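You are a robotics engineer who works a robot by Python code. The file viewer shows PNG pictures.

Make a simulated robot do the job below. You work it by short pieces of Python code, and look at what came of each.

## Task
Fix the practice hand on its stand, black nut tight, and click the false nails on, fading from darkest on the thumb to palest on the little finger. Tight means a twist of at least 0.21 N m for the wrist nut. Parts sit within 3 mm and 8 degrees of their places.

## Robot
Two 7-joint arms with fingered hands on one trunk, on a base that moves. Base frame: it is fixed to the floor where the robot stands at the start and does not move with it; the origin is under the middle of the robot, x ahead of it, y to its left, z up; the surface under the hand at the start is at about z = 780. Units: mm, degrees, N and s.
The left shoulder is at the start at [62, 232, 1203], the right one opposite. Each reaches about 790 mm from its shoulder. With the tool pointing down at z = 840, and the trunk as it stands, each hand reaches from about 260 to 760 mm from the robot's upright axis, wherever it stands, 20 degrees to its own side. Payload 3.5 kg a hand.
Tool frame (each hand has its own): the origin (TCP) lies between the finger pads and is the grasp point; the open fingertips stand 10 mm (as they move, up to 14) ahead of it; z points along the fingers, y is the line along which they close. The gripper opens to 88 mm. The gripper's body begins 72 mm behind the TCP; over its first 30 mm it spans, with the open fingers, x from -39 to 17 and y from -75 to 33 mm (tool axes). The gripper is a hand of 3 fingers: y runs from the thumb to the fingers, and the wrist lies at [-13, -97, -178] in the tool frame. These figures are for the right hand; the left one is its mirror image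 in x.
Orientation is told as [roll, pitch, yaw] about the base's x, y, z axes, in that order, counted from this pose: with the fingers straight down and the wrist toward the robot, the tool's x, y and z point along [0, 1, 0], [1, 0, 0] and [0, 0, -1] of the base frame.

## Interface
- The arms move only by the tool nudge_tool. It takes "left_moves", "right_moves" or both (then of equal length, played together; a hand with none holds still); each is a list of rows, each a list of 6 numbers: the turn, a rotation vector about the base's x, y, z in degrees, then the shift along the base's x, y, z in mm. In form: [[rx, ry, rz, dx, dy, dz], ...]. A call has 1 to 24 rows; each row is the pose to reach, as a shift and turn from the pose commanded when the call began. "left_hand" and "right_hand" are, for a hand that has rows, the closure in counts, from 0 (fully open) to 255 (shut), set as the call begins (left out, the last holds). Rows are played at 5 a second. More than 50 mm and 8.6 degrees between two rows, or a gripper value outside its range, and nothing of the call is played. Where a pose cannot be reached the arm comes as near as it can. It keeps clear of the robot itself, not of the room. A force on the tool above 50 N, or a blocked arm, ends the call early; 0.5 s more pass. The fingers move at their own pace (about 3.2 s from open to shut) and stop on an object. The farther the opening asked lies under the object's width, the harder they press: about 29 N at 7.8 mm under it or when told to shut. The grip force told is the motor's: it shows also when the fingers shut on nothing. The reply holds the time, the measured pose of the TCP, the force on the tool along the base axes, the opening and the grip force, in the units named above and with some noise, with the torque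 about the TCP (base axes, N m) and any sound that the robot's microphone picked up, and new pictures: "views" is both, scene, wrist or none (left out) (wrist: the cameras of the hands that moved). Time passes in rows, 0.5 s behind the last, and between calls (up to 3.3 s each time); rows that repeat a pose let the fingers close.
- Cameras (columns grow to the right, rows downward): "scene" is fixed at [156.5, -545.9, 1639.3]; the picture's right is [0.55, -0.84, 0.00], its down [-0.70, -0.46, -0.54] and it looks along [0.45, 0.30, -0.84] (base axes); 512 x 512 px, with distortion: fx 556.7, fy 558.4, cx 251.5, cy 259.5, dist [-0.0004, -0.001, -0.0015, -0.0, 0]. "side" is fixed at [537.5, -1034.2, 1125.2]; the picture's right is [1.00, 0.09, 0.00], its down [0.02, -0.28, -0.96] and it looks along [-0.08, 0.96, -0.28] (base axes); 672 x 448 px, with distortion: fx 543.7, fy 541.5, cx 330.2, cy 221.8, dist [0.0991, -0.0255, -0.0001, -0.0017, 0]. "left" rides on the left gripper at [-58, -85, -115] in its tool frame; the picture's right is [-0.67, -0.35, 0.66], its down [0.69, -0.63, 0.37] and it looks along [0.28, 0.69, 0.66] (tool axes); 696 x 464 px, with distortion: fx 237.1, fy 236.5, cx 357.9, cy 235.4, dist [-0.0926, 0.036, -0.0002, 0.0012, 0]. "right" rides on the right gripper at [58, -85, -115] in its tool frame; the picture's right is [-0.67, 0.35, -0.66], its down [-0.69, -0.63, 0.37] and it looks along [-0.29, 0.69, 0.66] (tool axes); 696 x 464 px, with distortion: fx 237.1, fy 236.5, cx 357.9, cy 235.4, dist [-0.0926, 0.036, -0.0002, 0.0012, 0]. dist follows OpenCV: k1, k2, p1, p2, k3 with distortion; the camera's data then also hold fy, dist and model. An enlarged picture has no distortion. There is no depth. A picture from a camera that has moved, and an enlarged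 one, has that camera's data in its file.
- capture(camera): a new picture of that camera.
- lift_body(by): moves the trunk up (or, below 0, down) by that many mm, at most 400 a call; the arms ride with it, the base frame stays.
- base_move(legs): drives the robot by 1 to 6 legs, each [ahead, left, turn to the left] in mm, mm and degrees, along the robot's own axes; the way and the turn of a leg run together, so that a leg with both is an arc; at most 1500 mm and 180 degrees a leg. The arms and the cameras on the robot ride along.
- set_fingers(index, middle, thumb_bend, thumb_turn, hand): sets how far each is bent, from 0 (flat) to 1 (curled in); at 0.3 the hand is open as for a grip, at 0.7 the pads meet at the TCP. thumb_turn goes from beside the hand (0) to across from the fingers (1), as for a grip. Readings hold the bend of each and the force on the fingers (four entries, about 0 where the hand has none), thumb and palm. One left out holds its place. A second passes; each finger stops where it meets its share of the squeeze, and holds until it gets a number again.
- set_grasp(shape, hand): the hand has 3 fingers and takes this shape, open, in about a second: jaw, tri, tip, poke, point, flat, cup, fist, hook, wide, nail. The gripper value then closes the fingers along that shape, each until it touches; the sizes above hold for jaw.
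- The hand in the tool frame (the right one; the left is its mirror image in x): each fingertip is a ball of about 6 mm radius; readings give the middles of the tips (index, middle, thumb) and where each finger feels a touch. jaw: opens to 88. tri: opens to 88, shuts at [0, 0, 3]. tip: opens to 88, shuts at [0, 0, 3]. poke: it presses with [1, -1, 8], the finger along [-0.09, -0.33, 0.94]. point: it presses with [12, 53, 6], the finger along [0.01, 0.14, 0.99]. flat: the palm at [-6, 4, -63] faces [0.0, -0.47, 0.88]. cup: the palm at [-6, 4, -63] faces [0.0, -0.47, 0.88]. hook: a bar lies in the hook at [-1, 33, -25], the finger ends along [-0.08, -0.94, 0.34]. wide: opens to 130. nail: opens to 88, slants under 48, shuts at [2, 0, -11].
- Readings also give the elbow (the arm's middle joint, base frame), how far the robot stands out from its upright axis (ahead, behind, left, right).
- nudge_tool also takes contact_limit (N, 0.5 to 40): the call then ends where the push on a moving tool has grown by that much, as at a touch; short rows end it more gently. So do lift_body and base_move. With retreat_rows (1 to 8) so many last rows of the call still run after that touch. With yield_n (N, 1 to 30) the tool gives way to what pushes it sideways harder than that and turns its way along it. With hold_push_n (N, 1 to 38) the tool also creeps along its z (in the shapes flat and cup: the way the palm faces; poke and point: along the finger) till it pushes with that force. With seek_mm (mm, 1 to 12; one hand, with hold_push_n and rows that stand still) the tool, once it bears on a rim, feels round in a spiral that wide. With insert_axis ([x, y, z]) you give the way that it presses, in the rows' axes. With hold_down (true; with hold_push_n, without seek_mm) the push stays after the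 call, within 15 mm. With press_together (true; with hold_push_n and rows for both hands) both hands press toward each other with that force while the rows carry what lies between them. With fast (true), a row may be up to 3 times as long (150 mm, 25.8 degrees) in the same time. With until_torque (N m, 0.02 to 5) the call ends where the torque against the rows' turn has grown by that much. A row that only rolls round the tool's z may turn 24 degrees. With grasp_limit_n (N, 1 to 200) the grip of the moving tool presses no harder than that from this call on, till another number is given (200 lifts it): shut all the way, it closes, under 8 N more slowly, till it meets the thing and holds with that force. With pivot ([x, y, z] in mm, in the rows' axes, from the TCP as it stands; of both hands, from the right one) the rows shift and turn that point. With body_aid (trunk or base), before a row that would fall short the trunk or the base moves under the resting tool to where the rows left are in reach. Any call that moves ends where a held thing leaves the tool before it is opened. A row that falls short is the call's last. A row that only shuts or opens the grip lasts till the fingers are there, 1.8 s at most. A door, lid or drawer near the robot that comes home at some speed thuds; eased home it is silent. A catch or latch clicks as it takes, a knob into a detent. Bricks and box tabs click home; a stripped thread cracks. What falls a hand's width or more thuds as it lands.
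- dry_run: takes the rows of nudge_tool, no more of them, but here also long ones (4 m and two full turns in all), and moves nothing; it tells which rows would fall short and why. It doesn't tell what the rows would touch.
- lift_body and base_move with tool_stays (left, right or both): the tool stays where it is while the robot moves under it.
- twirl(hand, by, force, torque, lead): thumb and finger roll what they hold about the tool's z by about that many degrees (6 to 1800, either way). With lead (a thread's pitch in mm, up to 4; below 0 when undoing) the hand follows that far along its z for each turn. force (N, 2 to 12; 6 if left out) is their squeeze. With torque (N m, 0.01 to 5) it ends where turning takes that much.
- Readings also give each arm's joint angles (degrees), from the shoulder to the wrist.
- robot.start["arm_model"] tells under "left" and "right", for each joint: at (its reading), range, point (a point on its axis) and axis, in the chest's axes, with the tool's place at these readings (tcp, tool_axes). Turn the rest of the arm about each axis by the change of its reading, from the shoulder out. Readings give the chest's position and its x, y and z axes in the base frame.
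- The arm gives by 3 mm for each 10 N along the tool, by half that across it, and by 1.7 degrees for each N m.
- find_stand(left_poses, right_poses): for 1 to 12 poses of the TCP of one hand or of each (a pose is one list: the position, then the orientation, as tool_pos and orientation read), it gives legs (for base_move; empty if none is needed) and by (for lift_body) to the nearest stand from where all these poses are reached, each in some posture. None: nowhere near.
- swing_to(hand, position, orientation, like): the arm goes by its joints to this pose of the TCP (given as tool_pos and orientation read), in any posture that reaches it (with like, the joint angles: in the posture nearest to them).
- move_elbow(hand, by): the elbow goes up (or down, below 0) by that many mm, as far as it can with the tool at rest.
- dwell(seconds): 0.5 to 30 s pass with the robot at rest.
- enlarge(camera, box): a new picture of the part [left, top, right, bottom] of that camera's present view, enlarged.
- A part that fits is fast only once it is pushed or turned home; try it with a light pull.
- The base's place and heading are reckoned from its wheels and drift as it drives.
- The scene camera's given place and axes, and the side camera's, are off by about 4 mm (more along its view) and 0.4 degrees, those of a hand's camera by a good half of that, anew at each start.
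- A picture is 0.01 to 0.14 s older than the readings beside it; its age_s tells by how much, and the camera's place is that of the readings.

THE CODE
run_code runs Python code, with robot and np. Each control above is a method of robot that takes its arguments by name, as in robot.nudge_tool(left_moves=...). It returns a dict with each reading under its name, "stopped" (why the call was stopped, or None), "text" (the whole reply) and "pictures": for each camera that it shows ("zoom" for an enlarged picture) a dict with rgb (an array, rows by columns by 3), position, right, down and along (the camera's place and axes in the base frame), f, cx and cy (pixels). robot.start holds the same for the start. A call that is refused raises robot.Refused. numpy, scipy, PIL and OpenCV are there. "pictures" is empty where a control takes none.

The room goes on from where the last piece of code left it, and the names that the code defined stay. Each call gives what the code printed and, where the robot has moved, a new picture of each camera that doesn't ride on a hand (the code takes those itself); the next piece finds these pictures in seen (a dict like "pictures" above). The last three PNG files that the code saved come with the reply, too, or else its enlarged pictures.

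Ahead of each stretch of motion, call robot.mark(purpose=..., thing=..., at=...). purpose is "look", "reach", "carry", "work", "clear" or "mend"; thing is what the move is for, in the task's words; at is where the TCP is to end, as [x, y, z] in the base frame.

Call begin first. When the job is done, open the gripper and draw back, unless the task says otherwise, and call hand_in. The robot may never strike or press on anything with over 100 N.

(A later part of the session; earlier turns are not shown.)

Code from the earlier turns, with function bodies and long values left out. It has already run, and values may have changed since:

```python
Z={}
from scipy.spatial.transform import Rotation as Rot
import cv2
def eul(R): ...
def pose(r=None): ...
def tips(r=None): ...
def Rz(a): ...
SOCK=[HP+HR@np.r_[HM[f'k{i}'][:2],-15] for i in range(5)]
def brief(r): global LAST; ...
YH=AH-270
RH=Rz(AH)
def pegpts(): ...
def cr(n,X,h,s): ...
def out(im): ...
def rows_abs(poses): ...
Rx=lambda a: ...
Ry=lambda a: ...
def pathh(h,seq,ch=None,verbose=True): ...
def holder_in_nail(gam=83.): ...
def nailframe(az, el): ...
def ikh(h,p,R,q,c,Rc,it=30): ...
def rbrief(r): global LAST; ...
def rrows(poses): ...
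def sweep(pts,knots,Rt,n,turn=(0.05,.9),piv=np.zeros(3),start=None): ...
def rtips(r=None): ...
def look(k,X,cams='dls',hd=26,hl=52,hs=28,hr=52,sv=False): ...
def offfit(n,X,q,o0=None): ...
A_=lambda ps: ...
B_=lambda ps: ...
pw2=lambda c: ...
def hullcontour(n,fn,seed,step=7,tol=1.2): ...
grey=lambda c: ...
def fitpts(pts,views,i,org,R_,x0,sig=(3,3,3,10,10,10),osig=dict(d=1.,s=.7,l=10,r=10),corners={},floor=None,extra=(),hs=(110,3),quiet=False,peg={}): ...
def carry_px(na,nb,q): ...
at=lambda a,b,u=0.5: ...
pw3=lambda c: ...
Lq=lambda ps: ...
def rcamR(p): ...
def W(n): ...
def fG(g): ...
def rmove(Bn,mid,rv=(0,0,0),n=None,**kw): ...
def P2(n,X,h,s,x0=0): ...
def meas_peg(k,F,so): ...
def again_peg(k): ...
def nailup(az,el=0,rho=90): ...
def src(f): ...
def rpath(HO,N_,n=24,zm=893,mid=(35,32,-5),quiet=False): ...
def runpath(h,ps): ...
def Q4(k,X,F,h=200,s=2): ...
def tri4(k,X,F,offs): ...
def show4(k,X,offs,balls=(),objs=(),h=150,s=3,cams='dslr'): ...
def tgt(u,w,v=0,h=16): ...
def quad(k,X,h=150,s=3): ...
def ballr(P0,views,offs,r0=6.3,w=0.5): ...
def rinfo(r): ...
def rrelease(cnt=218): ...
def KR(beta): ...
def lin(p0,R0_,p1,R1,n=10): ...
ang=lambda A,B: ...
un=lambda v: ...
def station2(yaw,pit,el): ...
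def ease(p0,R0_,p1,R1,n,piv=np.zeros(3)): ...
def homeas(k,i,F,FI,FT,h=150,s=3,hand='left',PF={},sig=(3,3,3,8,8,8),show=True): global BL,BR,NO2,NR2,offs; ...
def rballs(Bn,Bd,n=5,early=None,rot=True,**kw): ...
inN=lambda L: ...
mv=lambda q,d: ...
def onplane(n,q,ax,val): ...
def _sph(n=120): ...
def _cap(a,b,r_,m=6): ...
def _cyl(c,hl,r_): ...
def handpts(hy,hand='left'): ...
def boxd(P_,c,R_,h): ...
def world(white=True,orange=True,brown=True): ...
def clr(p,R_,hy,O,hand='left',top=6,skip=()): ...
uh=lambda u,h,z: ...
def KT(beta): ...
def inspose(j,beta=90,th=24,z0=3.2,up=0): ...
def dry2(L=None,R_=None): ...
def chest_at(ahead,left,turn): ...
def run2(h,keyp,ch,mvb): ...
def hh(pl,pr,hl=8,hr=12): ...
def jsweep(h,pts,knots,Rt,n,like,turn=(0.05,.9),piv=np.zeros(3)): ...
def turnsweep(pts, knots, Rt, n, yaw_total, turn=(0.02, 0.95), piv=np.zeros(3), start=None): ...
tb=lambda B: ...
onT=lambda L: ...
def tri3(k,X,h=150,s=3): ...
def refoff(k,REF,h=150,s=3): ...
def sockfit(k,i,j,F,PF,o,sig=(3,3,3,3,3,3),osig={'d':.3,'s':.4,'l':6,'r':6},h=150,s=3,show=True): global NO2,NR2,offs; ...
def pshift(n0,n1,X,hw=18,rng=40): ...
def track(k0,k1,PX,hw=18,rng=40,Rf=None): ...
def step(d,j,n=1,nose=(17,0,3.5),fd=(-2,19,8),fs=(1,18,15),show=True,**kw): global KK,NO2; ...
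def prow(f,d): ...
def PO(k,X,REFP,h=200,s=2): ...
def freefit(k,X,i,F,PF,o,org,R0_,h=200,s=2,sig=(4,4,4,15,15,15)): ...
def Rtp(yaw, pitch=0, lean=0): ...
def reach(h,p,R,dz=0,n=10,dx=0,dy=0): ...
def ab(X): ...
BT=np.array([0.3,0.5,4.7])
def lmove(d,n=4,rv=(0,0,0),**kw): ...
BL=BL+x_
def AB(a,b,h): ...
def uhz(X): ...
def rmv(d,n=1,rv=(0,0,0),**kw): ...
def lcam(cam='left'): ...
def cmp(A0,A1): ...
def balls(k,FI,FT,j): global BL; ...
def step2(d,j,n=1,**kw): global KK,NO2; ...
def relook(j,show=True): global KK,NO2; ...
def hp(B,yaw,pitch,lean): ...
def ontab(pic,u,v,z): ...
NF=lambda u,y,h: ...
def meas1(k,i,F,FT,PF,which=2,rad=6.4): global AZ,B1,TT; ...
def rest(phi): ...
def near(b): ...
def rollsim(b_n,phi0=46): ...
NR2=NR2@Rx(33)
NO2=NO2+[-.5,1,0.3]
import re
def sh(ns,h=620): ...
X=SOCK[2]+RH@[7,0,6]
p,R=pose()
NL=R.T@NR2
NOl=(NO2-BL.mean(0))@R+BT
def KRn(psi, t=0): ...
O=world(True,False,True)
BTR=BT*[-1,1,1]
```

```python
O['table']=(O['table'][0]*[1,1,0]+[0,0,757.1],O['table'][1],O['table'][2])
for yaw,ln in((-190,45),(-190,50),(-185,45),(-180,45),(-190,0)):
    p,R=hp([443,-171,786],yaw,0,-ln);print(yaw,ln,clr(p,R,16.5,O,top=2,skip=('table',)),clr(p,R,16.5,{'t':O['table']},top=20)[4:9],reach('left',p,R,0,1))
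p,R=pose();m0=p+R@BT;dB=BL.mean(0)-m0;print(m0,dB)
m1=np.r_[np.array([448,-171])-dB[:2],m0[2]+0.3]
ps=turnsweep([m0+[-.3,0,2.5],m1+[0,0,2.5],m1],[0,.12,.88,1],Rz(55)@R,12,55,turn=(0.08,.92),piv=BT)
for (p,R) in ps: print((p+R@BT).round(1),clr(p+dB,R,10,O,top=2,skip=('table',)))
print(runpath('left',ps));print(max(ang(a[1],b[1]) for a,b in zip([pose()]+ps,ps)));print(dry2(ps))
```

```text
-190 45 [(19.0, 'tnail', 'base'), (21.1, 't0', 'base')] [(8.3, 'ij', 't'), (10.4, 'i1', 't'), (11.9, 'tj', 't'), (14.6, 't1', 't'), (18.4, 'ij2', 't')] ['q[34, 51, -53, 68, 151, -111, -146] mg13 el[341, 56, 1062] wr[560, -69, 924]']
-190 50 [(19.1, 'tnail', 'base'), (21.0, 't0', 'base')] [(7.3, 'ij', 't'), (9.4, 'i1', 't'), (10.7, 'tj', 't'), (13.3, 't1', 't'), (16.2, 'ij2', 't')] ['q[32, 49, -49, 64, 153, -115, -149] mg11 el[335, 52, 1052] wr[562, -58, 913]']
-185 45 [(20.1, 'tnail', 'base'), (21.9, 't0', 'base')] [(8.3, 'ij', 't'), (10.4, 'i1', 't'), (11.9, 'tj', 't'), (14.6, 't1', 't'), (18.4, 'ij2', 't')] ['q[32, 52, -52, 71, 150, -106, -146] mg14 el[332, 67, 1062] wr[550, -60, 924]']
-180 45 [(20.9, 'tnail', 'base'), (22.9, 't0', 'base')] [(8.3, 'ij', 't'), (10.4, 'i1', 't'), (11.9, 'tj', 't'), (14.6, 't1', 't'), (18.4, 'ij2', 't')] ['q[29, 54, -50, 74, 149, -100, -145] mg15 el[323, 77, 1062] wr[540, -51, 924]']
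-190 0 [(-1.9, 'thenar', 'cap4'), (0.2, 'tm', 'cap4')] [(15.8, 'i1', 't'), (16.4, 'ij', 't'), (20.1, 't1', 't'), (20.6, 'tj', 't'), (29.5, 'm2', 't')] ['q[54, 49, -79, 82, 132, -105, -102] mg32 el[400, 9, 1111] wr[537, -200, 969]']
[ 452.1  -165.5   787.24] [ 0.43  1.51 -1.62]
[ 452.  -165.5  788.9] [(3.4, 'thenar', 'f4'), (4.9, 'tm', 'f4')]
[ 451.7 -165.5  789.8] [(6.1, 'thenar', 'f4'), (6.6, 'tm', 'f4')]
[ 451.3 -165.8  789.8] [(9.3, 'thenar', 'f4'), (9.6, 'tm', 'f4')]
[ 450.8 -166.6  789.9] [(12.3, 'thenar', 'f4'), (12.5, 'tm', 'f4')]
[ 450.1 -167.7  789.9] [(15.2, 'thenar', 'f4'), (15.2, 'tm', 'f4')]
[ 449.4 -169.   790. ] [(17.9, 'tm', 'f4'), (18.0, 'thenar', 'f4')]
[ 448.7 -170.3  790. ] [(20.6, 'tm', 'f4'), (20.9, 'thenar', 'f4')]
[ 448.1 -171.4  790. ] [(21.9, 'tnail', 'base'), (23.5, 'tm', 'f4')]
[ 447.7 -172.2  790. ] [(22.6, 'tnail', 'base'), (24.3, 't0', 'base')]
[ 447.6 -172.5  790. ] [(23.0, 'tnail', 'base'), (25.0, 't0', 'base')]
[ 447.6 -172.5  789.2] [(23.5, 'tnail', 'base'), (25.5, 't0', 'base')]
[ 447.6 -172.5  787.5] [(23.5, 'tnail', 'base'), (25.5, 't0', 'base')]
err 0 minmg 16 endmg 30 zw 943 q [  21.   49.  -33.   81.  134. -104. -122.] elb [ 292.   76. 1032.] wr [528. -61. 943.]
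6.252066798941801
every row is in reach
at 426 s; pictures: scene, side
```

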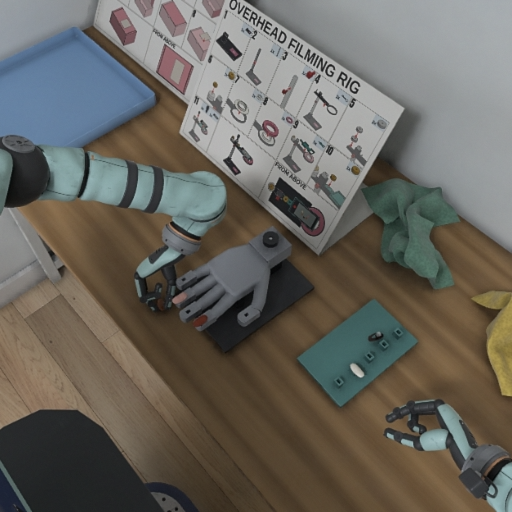

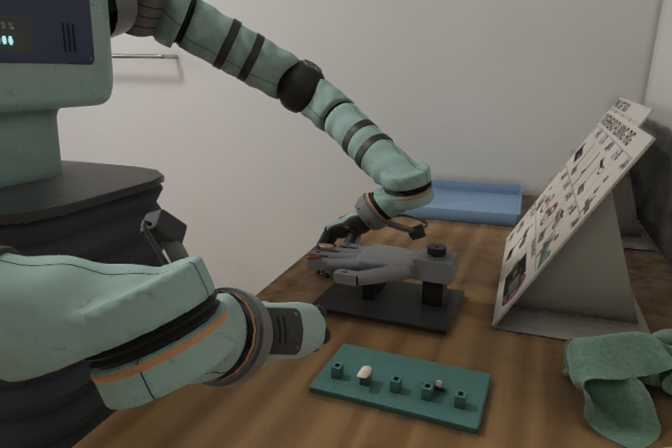

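```python
robot.mark(purpose='mend',thing='orange false nail: turn it clear of the practice hand',at=ps[-1][0].round(1).tolist())
r=robot.nudge_tool(left_moves=rows_abs(ps));brief(r)
r=robot.nudge_tool(left_moves=[[0]*6],left_hand=203);brief(r)
NO=np.array([446,-169,787.])
look(176,NO,'dls',hd=26,hs=28,hl=60);tri3(176,NO)
```

```text
t: 428.9 | tool_pos: [446.2, -169.4, 790.6] | orientation: [34.8, -0.5, -169.3] | wrist_force: [-0.3, -0.6, 0.5] | ft_torque: [-0.02, 0.01, 0.04] | finger_gap: 7.3 | gripper_force: 1.2 | finger forces: [1.1, 0.0, 0.1, 0.0, 0.9, 0.0] | fingertips: [[-0.3, 8.4, 3.2], [6.7, -2.9, -42.5], [-0.2, -9.7, 2.3]] | touch: [[-1.8, 4.3, 2.8], -, [-0.7, -4.3, 4.4]] | joint angles: [33.3, 59.8, -59.2, 82.5, 144.1, -83.4, -136.1]
t: 430.3 | tool_pos: [446.0, -169.2, 790.5] | orientation: [34.8, -0.5, -169.3] | wrist_force: [-0.2, -1.0, -0.8] | mean force: [0.14, -0.15, -0.12] | ft_torque: [0.02, 0.05, -0.04] | finger_gap: 17.9 | gripper_force: 0.1 | finger forces: [0.0, 0.0, 0.0, 0.0, 0.0, 0.0] | fingertips: [[-0.1, 14.7, 3.2], [7.0, -3.4, -40.5], [1.2, -15.7, 1.4]] | joint angles: [33.3, 59.8, -59.2, 82.5, 144.1, -83.5, -136.2]
at 430 s; pictures: scene, side, v319.png
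```

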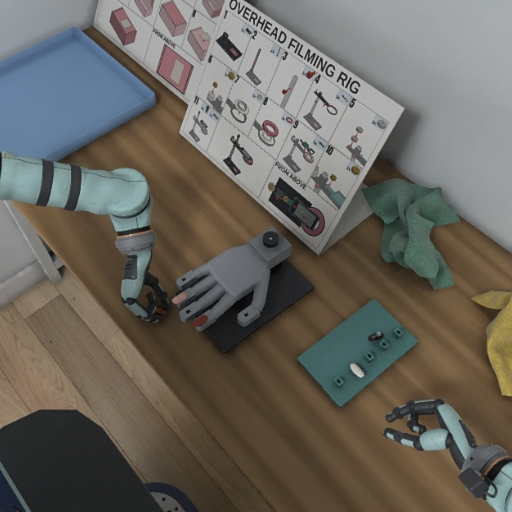

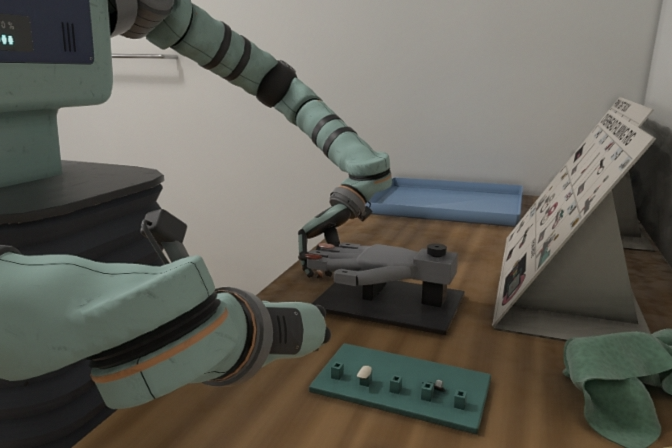

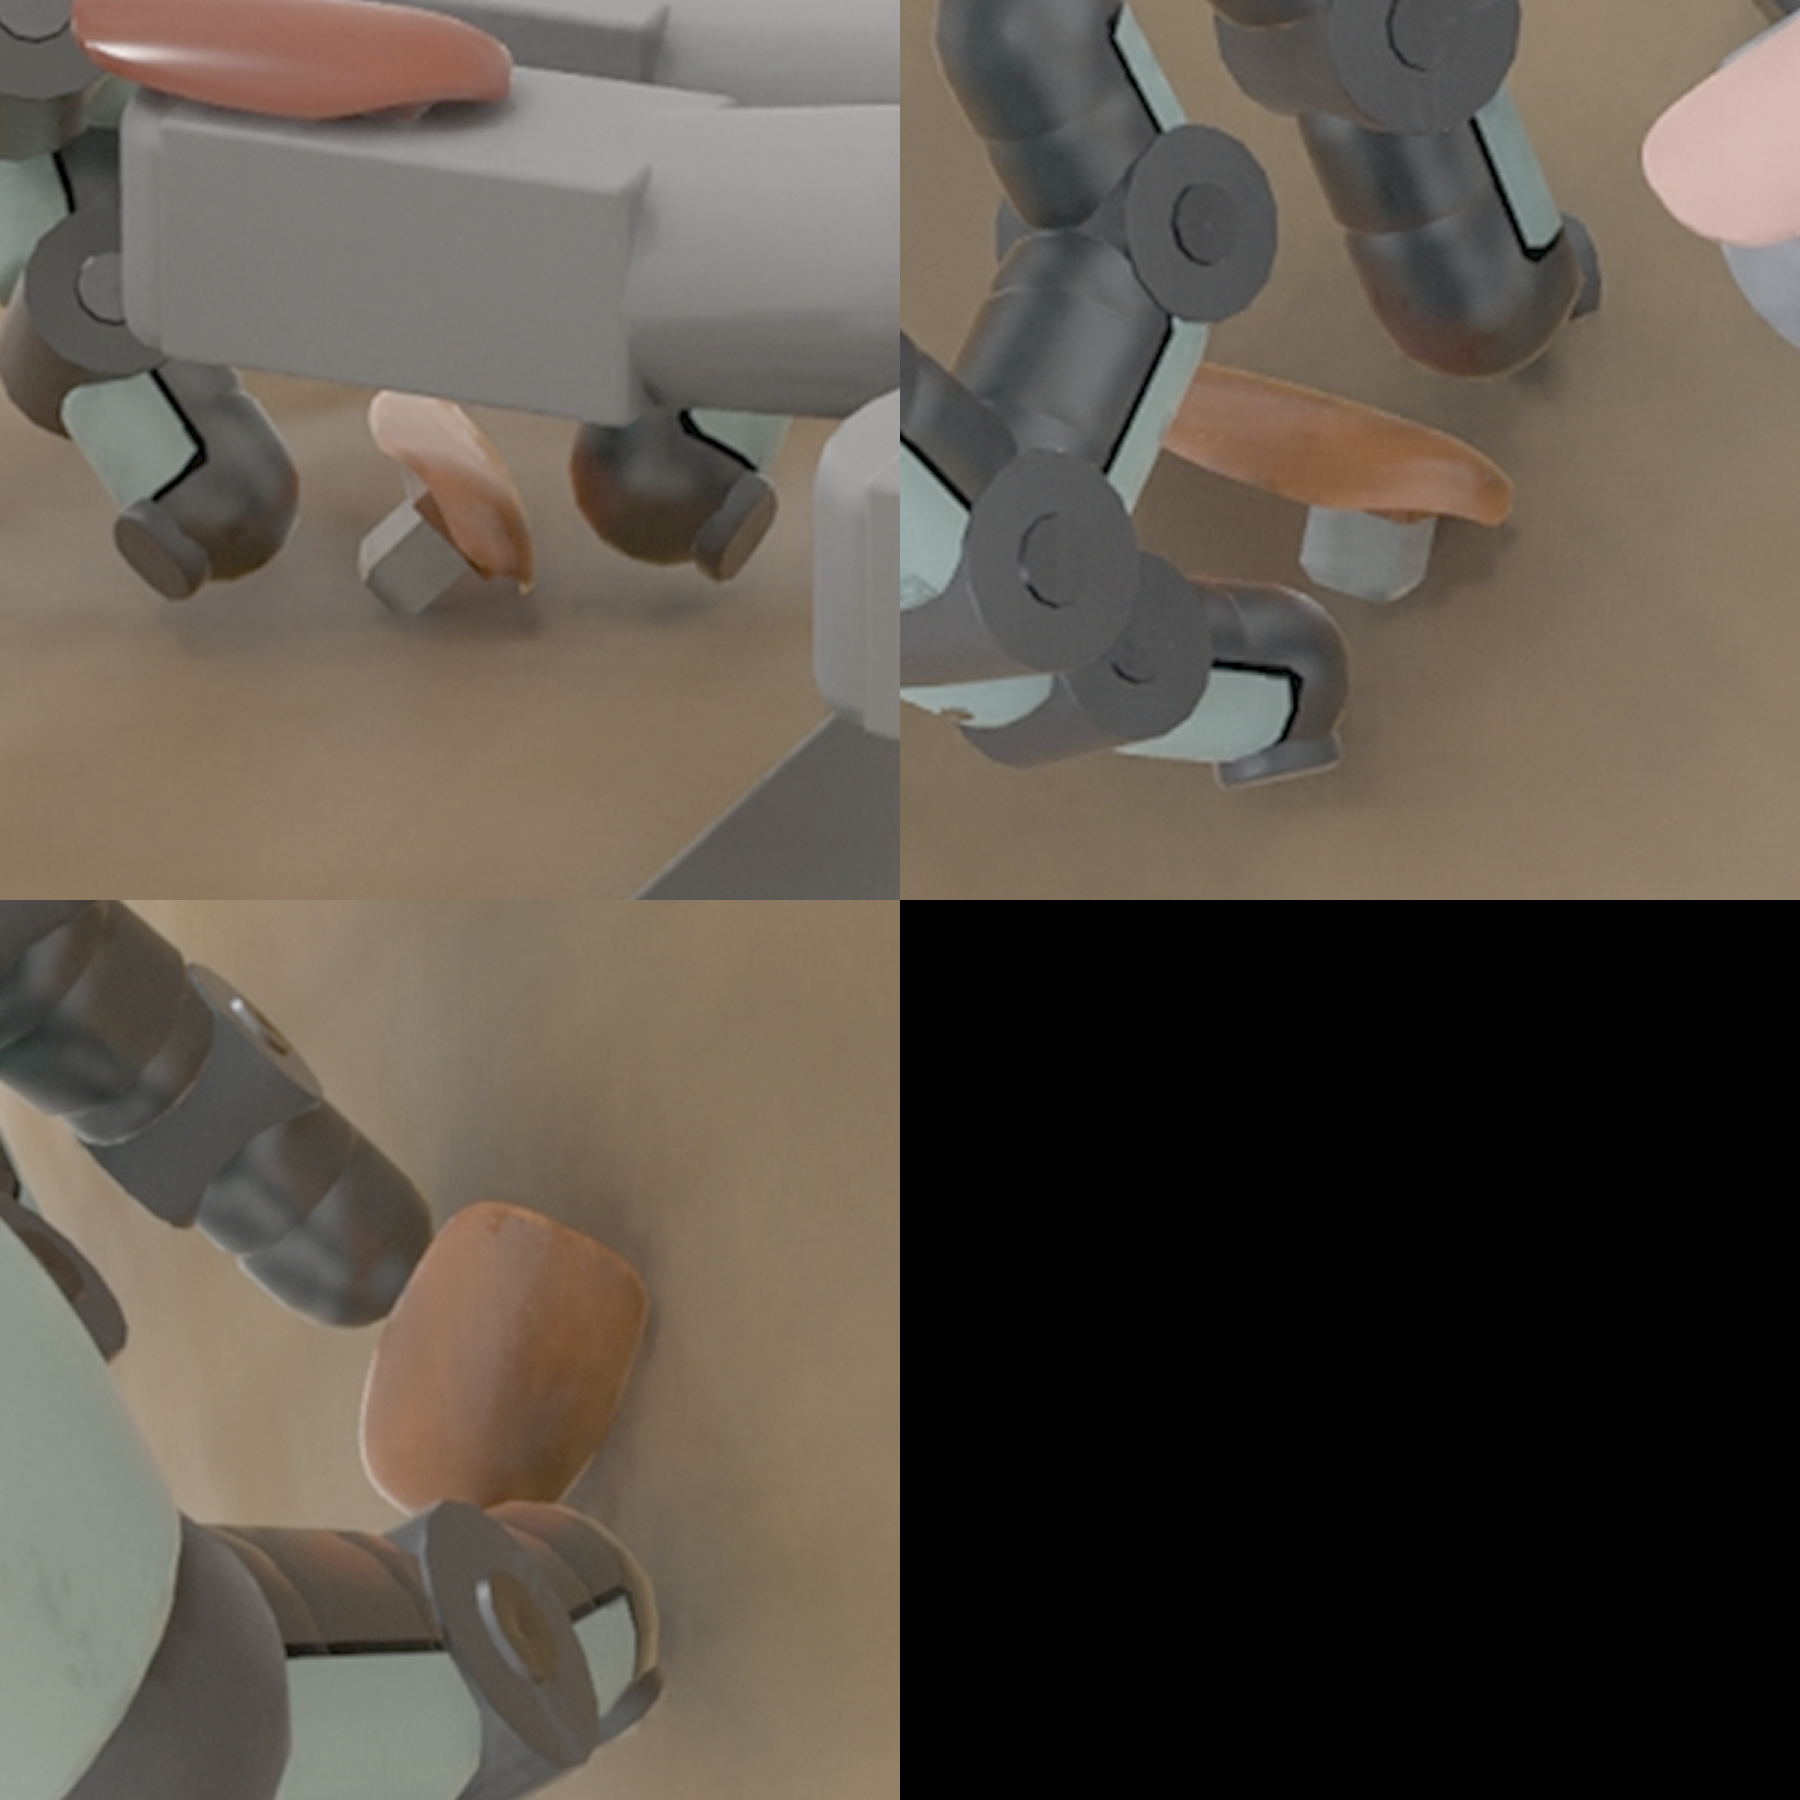

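```python
NR2=Rz(108)@Ry(4)@Rx(48);NO2=np.array([445.5,-169,782.2])
F={'d':[(368,420),(378,395),(470,415),(505,465),(530,530),(531,575),(385,452)],
's':[(1210,364),(1290,375),(1380,405),(1460,440),(1505,475),(1512,505),(1492,526),(1445,518),(1290,503),(1220,475),(1175,452)],
'l':[(490,1201),(545,1215),(610,1250),(648,1295),(640,1350),(605,1440),(565,1492),(445,1228),(395,1310),(363,1400),(362,1460),(395,1505)]}
PF={'d':[(390,515),(359,548),(362,580),(390,609),(415,614),(450,587)],'s':[(1305,525),(1300,562),(1320,587),(1385,602),(1420,585),(1431,545)]}
FT={'s':[(1385,330),(1410,360),(1450,377),(1500,374),(1540,352),(1563,322)],'l':[(527,1501),(577,1511),(617,1541),(648,1586),(658,1636)],'d':[(578,435),(570,470),(577,510),(605,545),(645,563),(680,563)]}
FI={'s':[(1290,587),(1325,610),(1346,650),(1349,690),(1342,722)],'l':[(424,1198),(432,1225),(385,1316),(355,1328),(315,1323)],'d':[(285,440),(298,480),(294,525),(272,560),(235,580)]}
homeas(176,0,F,FI,FT,PF=PF,sig=(3,3,1,3,5,10));e=Rot.from_matrix(NR2).as_euler('xyz',degrees=True);AZ=e[2];TT=(NO2+pegpts()@NR2.T)[:,2].min()
print(NO2,e,TT,(BL-NF(0,0,0))@Rz(AZ))
out(np.hstack([cr('d176_n',NO2+[0,0,1],55,8),cr('s176_n',NO2+NR2@[3,0,0],55,8)]))
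```

```text
nail [-1.87  0.35  0.17 -0.56 -5.45 -6.11] peg tip [-1.31  0.23 -5.8 ] cost 25.3 {'d176_n': [-0.8, 1.8], 's176_n': [-0.5, 0.5], 'l176_n': [-8.9, 20.7]}
(np.float64(5.8), np.float64(0.26)) (np.float64(6.36), np.float64(0.23)) 
balls in nail [[-0.26 12.64 -9.09]
 [ 0.57 -7.72 13.06]] 
read [[-4.38 12.52 -8.56]
 [-4.27 -7.   14.85]]
balls in tool [[ -3.41  15.12   3.88]
 [ -3.48 -14.96   2.98]]
nail in left tool [-4.89 -0.21  6.23] [ 45.09 -28.74  11.53]
nail in right tool [141.54 138.45 373.89] [ -17.51   70.89 -162.9 ]
[ 445.97 -170.78  782.71] [46.52  4.83 99.83] 777.4858465996626 [[ -0.02  15.3    8.15]
 [  0.86 -14.78   8.55]]
at 430 s; pictures: v320.png, v321.png
```

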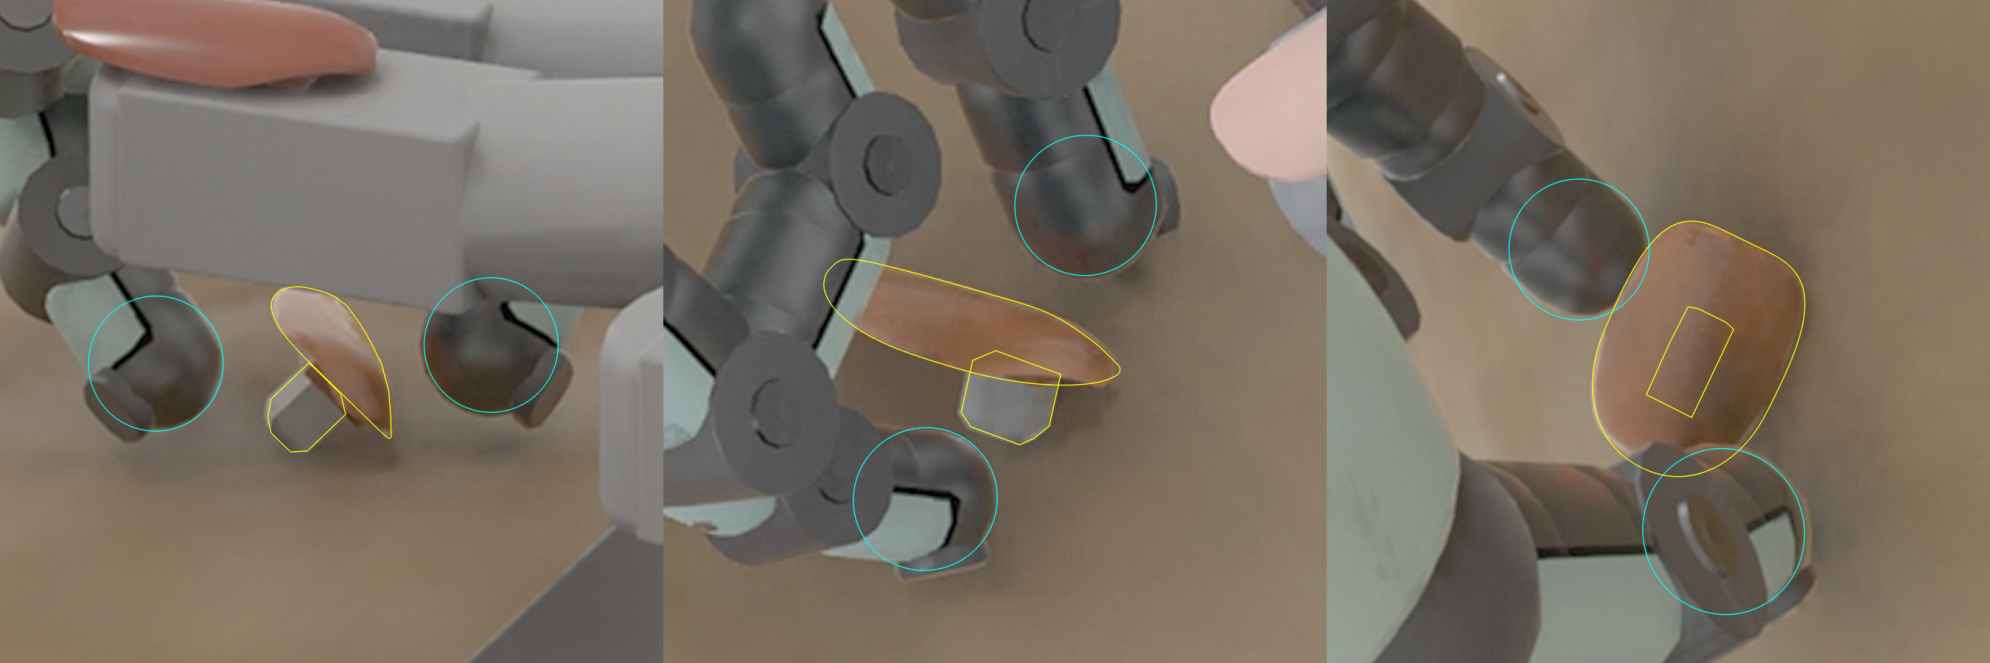

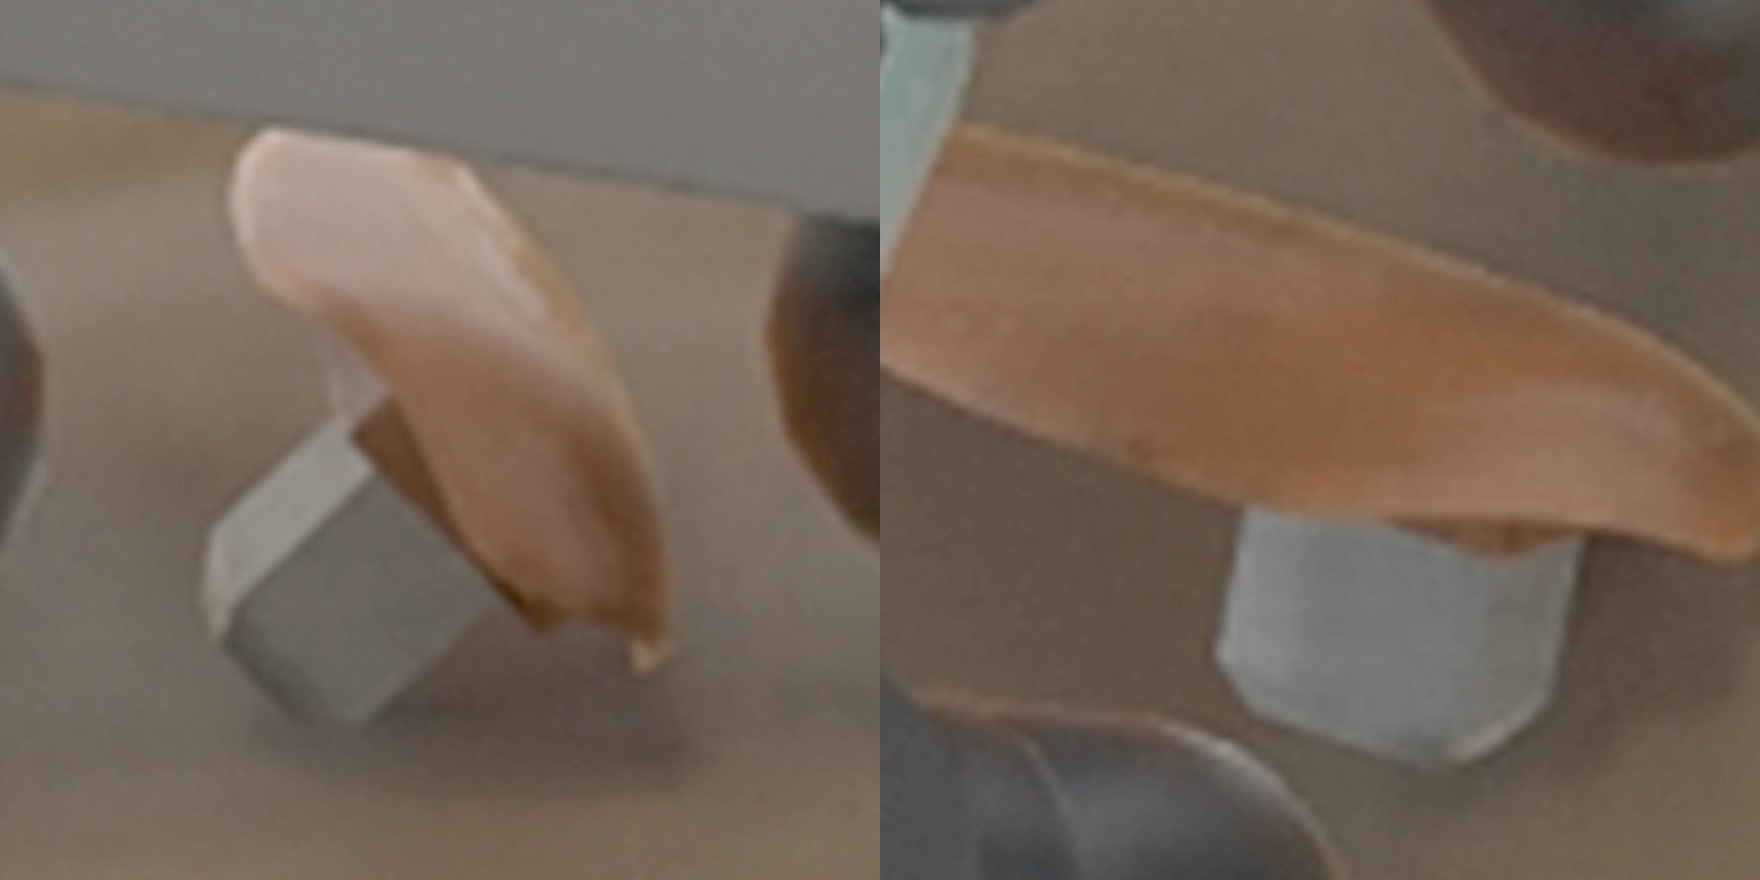

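```python
b0=(BL[1]-NF(0,0,0))@Rz(AZ);dB=BL[1]-tips()[2]
way=[(2,-14.6,11),(5,-13.5,15),(9.5,-9,18.8),(13.5,-2.5,19.3),(15,1.2,17),(15.3,1.8,14.6),(16.2,2.9,13.6),(17.4,4.2,12.8),(18.5,5.5,12.0),(19.5,6.8,11.3)]
rows=[[0,0,0,*(Rz(AZ)@(np.array(w)-b0)).round(3).tolist()] for w in way]
p0=pose()[0];robot.mark(purpose='mend',thing='orange false nail: tip it upright',at=(p0+rows[-1][3:]).round(1).tolist())
r=robot.nudge_tool(left_moves=rows);brief(r)
NO=np.array([442,-167,787.])
look(177,NO,'dls',hd=26,hs=28,hl=60);tri3(177,NO)
print((tips()[2]+dB-NF(0,0,0))@Rz(AZ))
```

```text
t: 432.6 | tool_pos: [422.5, -155.6, 792.8] | orientation: [34.8, -0.4, -169.4] | wrist_force: [0.0, -0.7, -0.5] | ft_torque: [0.02, 0.01, 0.0] | finger_gap: 18.0 | gripper_force: 0.0 | finger forces: [0.1, 0.0, 0.0, 0.0, 0.0, 0.0] | fingertips: [[-0.1, 14.7, 3.2], [7.2, -2.3, -38.8], [1.2, -15.7, 1.4]] | joint angles: [29.2, 63.5, -58.0, 88.2, 142.7, -80.9, -137.0]
[21.7   5.52  9.35]
at 433 s; pictures: scene, side, v322.png
```

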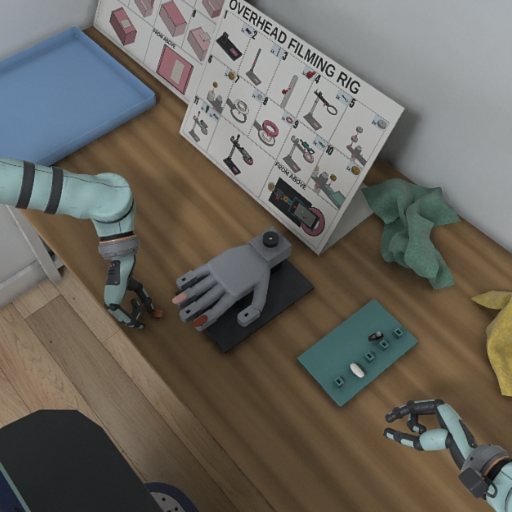

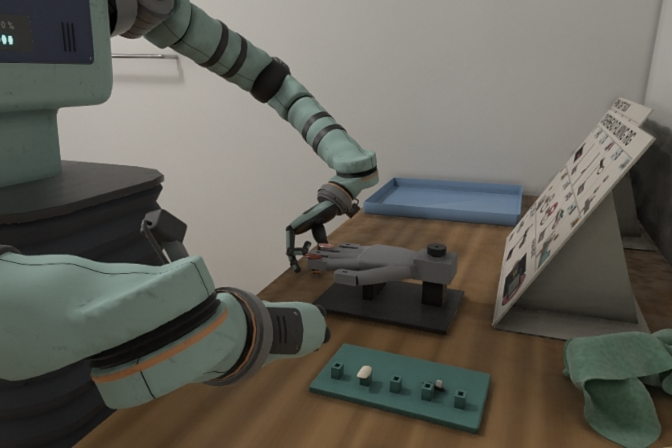

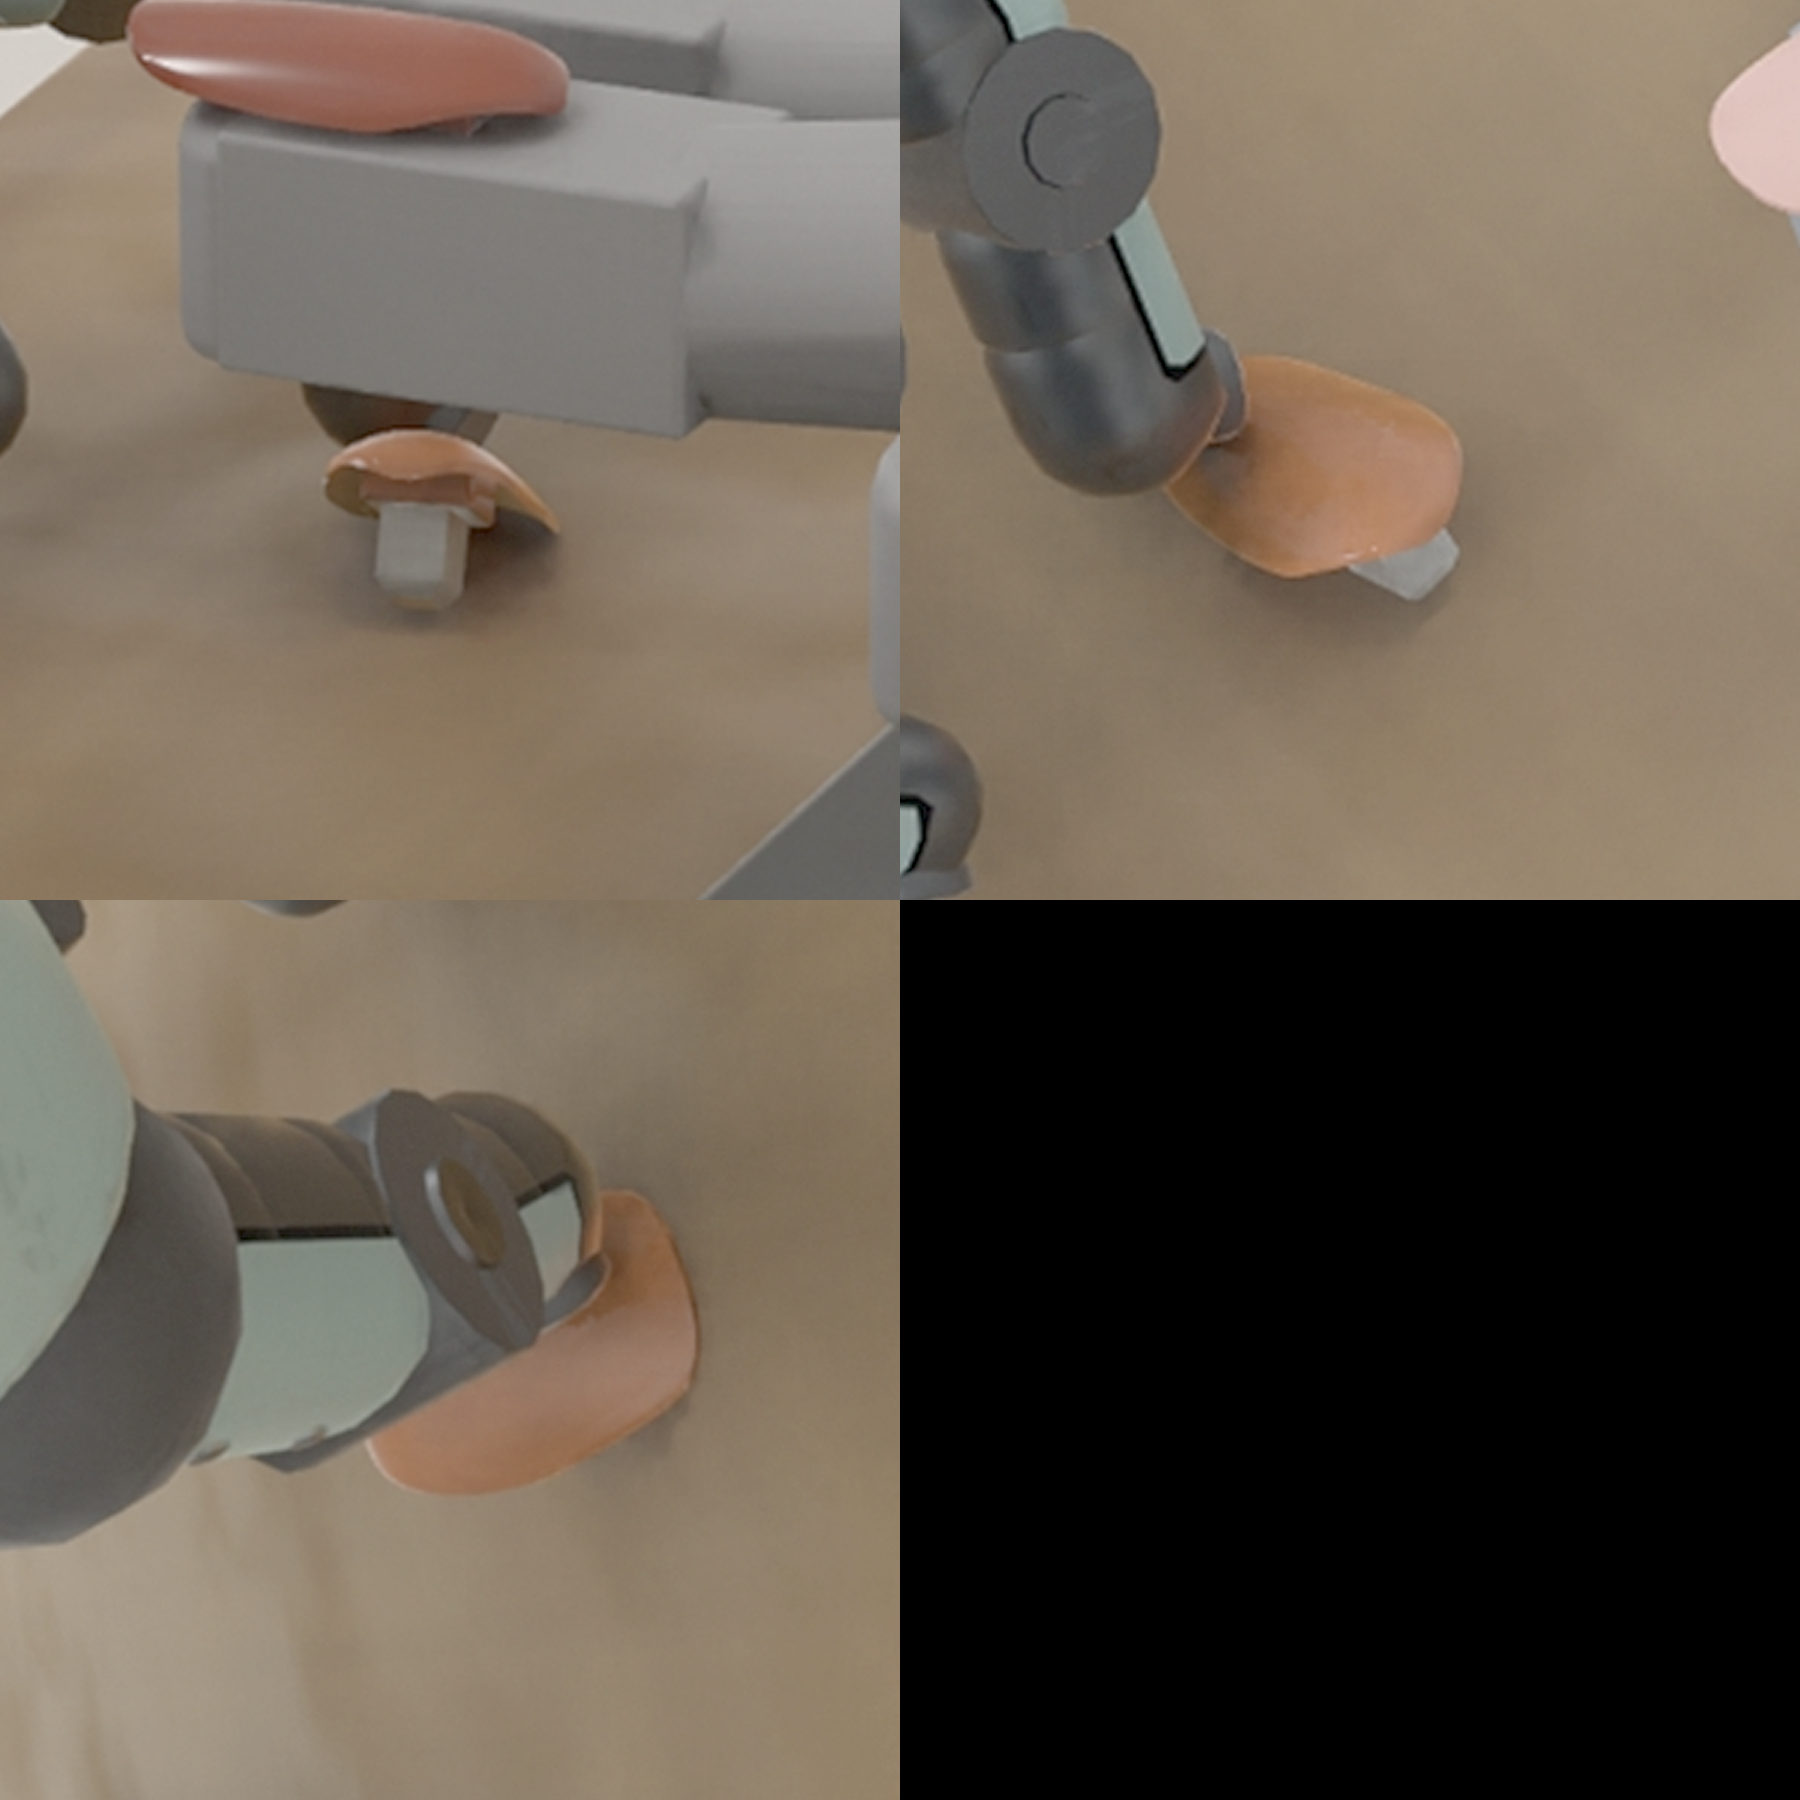

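```python
NO2=NF(3.2,4.6,6.4);NR2=Rz(AZ-16)@Ry(28)
F={'d':[(325,485),(340,458),(375,437),(420,429),(465,440),(505,468),(540,500),(558,528),(335,505)],
's':[(1250,356),(1300,362),(1370,388),(1430,412),(1460,450),(1458,495),(1440,532),(1345,568),(1290,577),(1240,560),(1200,530),(1170,495)],
'l':[(630,1191),(660,1212),(688,1280),(698,1340),(688,1388),(630,1435),(545,1478),(470,1496),(410,1488),(372,1452)]}
PF={'d':[(378,525),(375,580),(387,600),(440,611),(461,595),(466,540)],'s':[(1375,581),(1415,600),(1445,577),(1460,551)]}
FT={'s':[(1018,448),(1045,478),(1085,495),(1135,492),(1175,470),(1198,443)],'l':[(472,1092),(522,1102),(562,1132),(593,1177),(603,1227)],'d':[(303,392),(315,420),(338,444)]}
meas1(177,0,F,FT,PF)
Rpk=Rtp(AZ+90-360,0,-46)@Rx(-0.8);Bg=NO2+NR2@[-0.5,-0.3,2.6];dB=B1-tips()[2];print('dB',dB,dB@pose()[1],eul(Rpk))
p,R=pose();m0=p+R@BT
ps=sweep([m0+[1,1,5],m0*.35+.65*(Bg-dB)+[1,5,11],Bg-dB-Rpk[:,2]*9,Bg-dB+[0,0,2]],[0,.15,.5,.75,1],Rpk,8,turn=(0.1,.7),piv=BT)
Ob=dict(O);Ob['on']=(NO2+NR2@[4.8,0,2.6],NR2,[13.6,7,2.2])
for (p,R) in ps: print((p+R@BT).round(0),clr(p+dB,R,16.5,Ob,top=3))
print(runpath('left',ps));print(max(ang(a[1],b[1]) for a,b in zip([pose()]+ps,ps)));print(dry2(ps))
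```

```text
nail [-0.36  0.16 -0.3   0.06 -0.37 -1.88] peg tip [-0.32  0.17 -6.3 ] cost 18.5 {'d177_n': [-0.6, 1.5], 's177_n': [-0.1, 1.3], 'l177_n': [-0.5, 13.5]}
nail in left tool [ 10.28 -15.4   16.29] [  8.47  -7.11 -16.35]
nail in right tool [144.13 134.01 376.45] [  10.5  -101.78  108.37]
(np.float64(6.36), np.float64(0.46))
[ 440.68 -168.85  783.79] [-0.94 27.61 81.71]
lowest 777.3388407953415 777.640879457525 790.0344812098352
ball rel [15.94  6.26 10.45] in nail [12.27  6.08 11.04]
dB [-1.64  2.65 -1.21] [-3.08  1.12 -0.66] [ 46.    -0.56 171.13]
[ 423. -157.  790.] [(0.2, 'tnail', 'on'), (1.5, 't0', 'on'), (3.0, 'tnail', 'table')]
[ 424. -156.  793.] [(2.8, 'tnail', 'on'), (4.3, 't0', 'on'), (6.3, 'tnail', 'table')]
[ 429. -158.  797.] [(4.1, 'tnail', 'on'), (5.9, 't0', 'on'), (9.7, 'tnail', 'table')]
[ 437. -161.  799.] [(6.2, 't0', 'on'), (8.7, 'tnail', 'on'), (11.6, 'tnail', 'table')]
[ 443. -163.  796.] [(6.5, 't0', 'on'), (6.9, 'i0', 'on'), (8.9, 'tnail', 'table')]
[ 444. -166.  793.] [(3.6, 'i0', 'on'), (5.9, 't0', 'on'), (5.9, 'tnail', 'table')]
[ 443. -169.  791.] [(2.7, 'i0', 'on'), (3.9, 'tnail', 'table'), (5.2, 't0', 'on')]
[ 443. -171.  790.] [(2.9, 'tnail', 'table'), (3.0, 'i0', 'on'), (4.2, 'inail', 'table')]
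err 0 minmg 15 endmg 18 zw 924 q [  27.   44.  -35.   68.  146. -124. -136.] elb [ 317.   47. 1030.] wr [559. -65. 924.]
6.2634073787798155
every row is in reach
at 433 s; pictures: scene, side, v323.png
```

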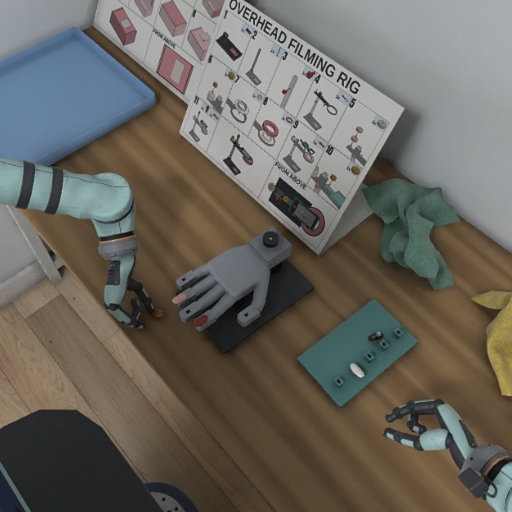

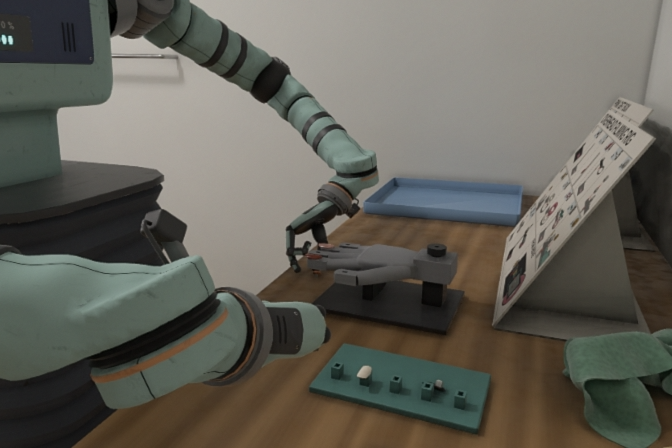

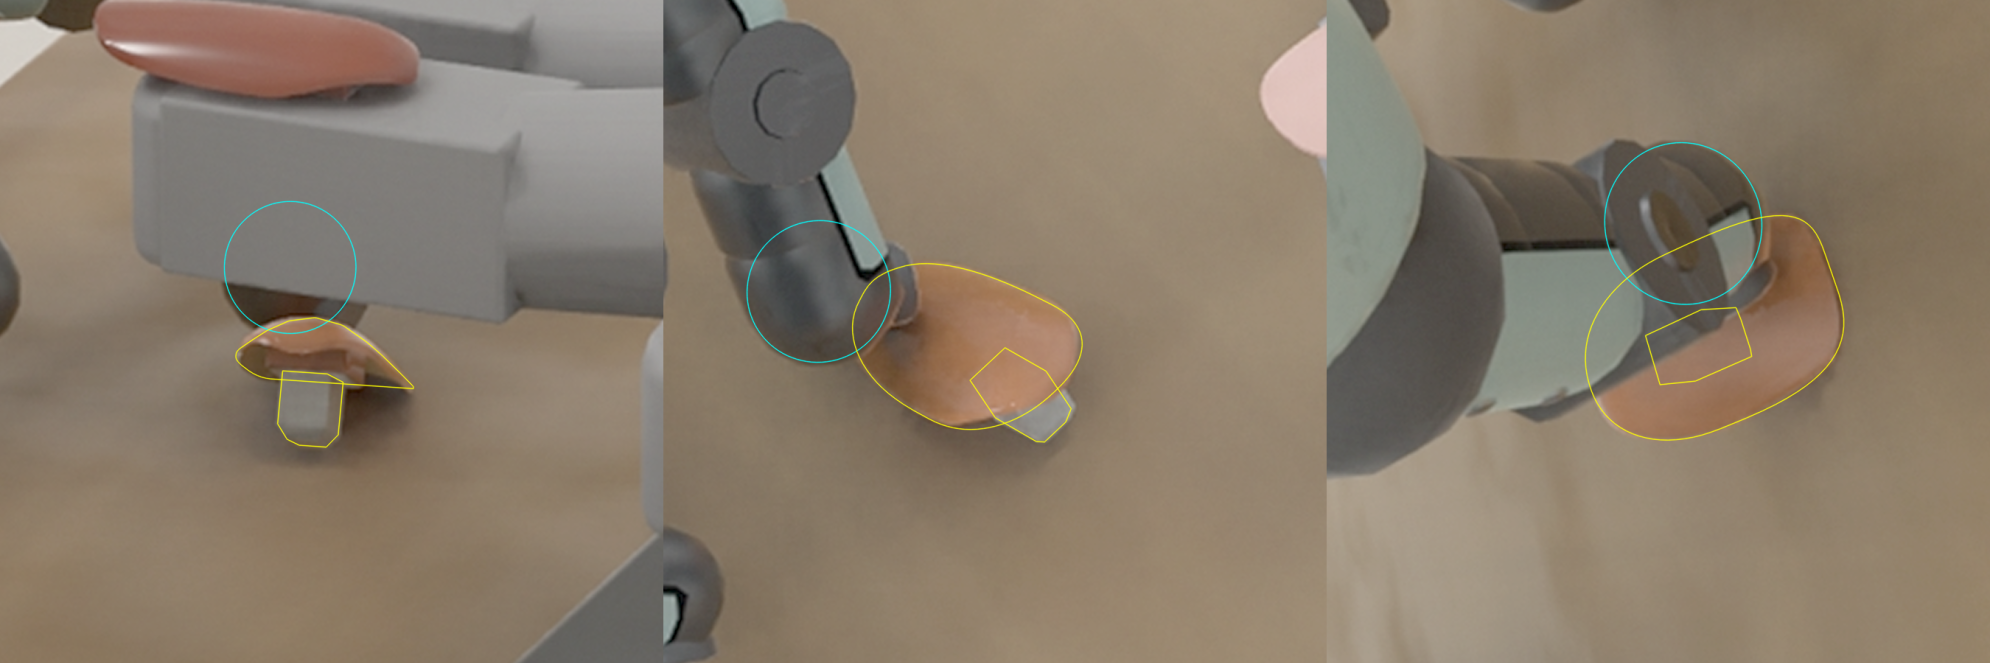

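```python
pi_,Ri_=hp(SOCK[2]+[0,0,7],YH,0,-18.4);rr=reach('left',pi_,Ri_,0,4);print(rr,clr(pi_,Ri_,11,O,top=4))
p,R=pose();m0=p+R@BT;dB=B1+R@[0,15.04,.45]-m0;print(dB)
ps=sweep([m0+[1,1,5],m0*.35+.65*(Bg-dB)+[1,5,11],Bg-dB-Rpk[:,2]*9,Bg-dB+[0,0,2]],[0,.15,.5,.75,1],Rpk,8,turn=(0.1,.7),piv=BT,start=(p,R))
assert rr
rows=[np.r_[np.degrees(Rot.from_matrix(R_@R.T).as_rotvec()),p_-p].round(3).tolist() for p_,R_ in ps]
robot.mark(purpose='reach',thing='orange false nail',at=(Bg-dB-Rpk@BT).round(1).tolist())
r=robot.nudge_tool(left_moves=rows,left_hand=193);brief(r)
look(178,NO,'dls',hd=26,hs=28,hl=60);tri3(178,NO)
```

```text
['q[19, 60, -39, 116, 89, -56, -46] mg28 el[284, 116, 1070] wr[437, -123, 1028]', 'q[7, -6, 16, 115, 163, 139, 28] mg1 el[168, -130, 927] wr[437, -123, 1028]'] [(0.0, 'tnail', 'pink'), (0.9, 'i0', 'f2'), (1.7, 't0', 'f2'), (1.8, 't0', 'pink')]
[-0.33  2.01 -0.18]
t: 434.7 | tool_pos: [441.5, -166.7, 792.7] | orientation: [46.0, -0.8, 171.6] | wrist_force: [-0.7, -1.0, -0.2] | ft_torque: [-0.01, 0.01, -0.03] | finger_gap: 21.2 | gripper_force: 0.0 | finger forces: [0.0, 0.0, 0.0, 0.0, 0.1, 0.0] | fingertips: [[-0.3, 16.9, 4.7], [7.2, -2.3, -38.8], [-0.3, -16.8, 2.1]] | joint angles: [31.9, 50.8, -49.3, 69.6, 151.1, -112.2, -144.2]
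at 435 s; pictures: scene, side, v324.png
```

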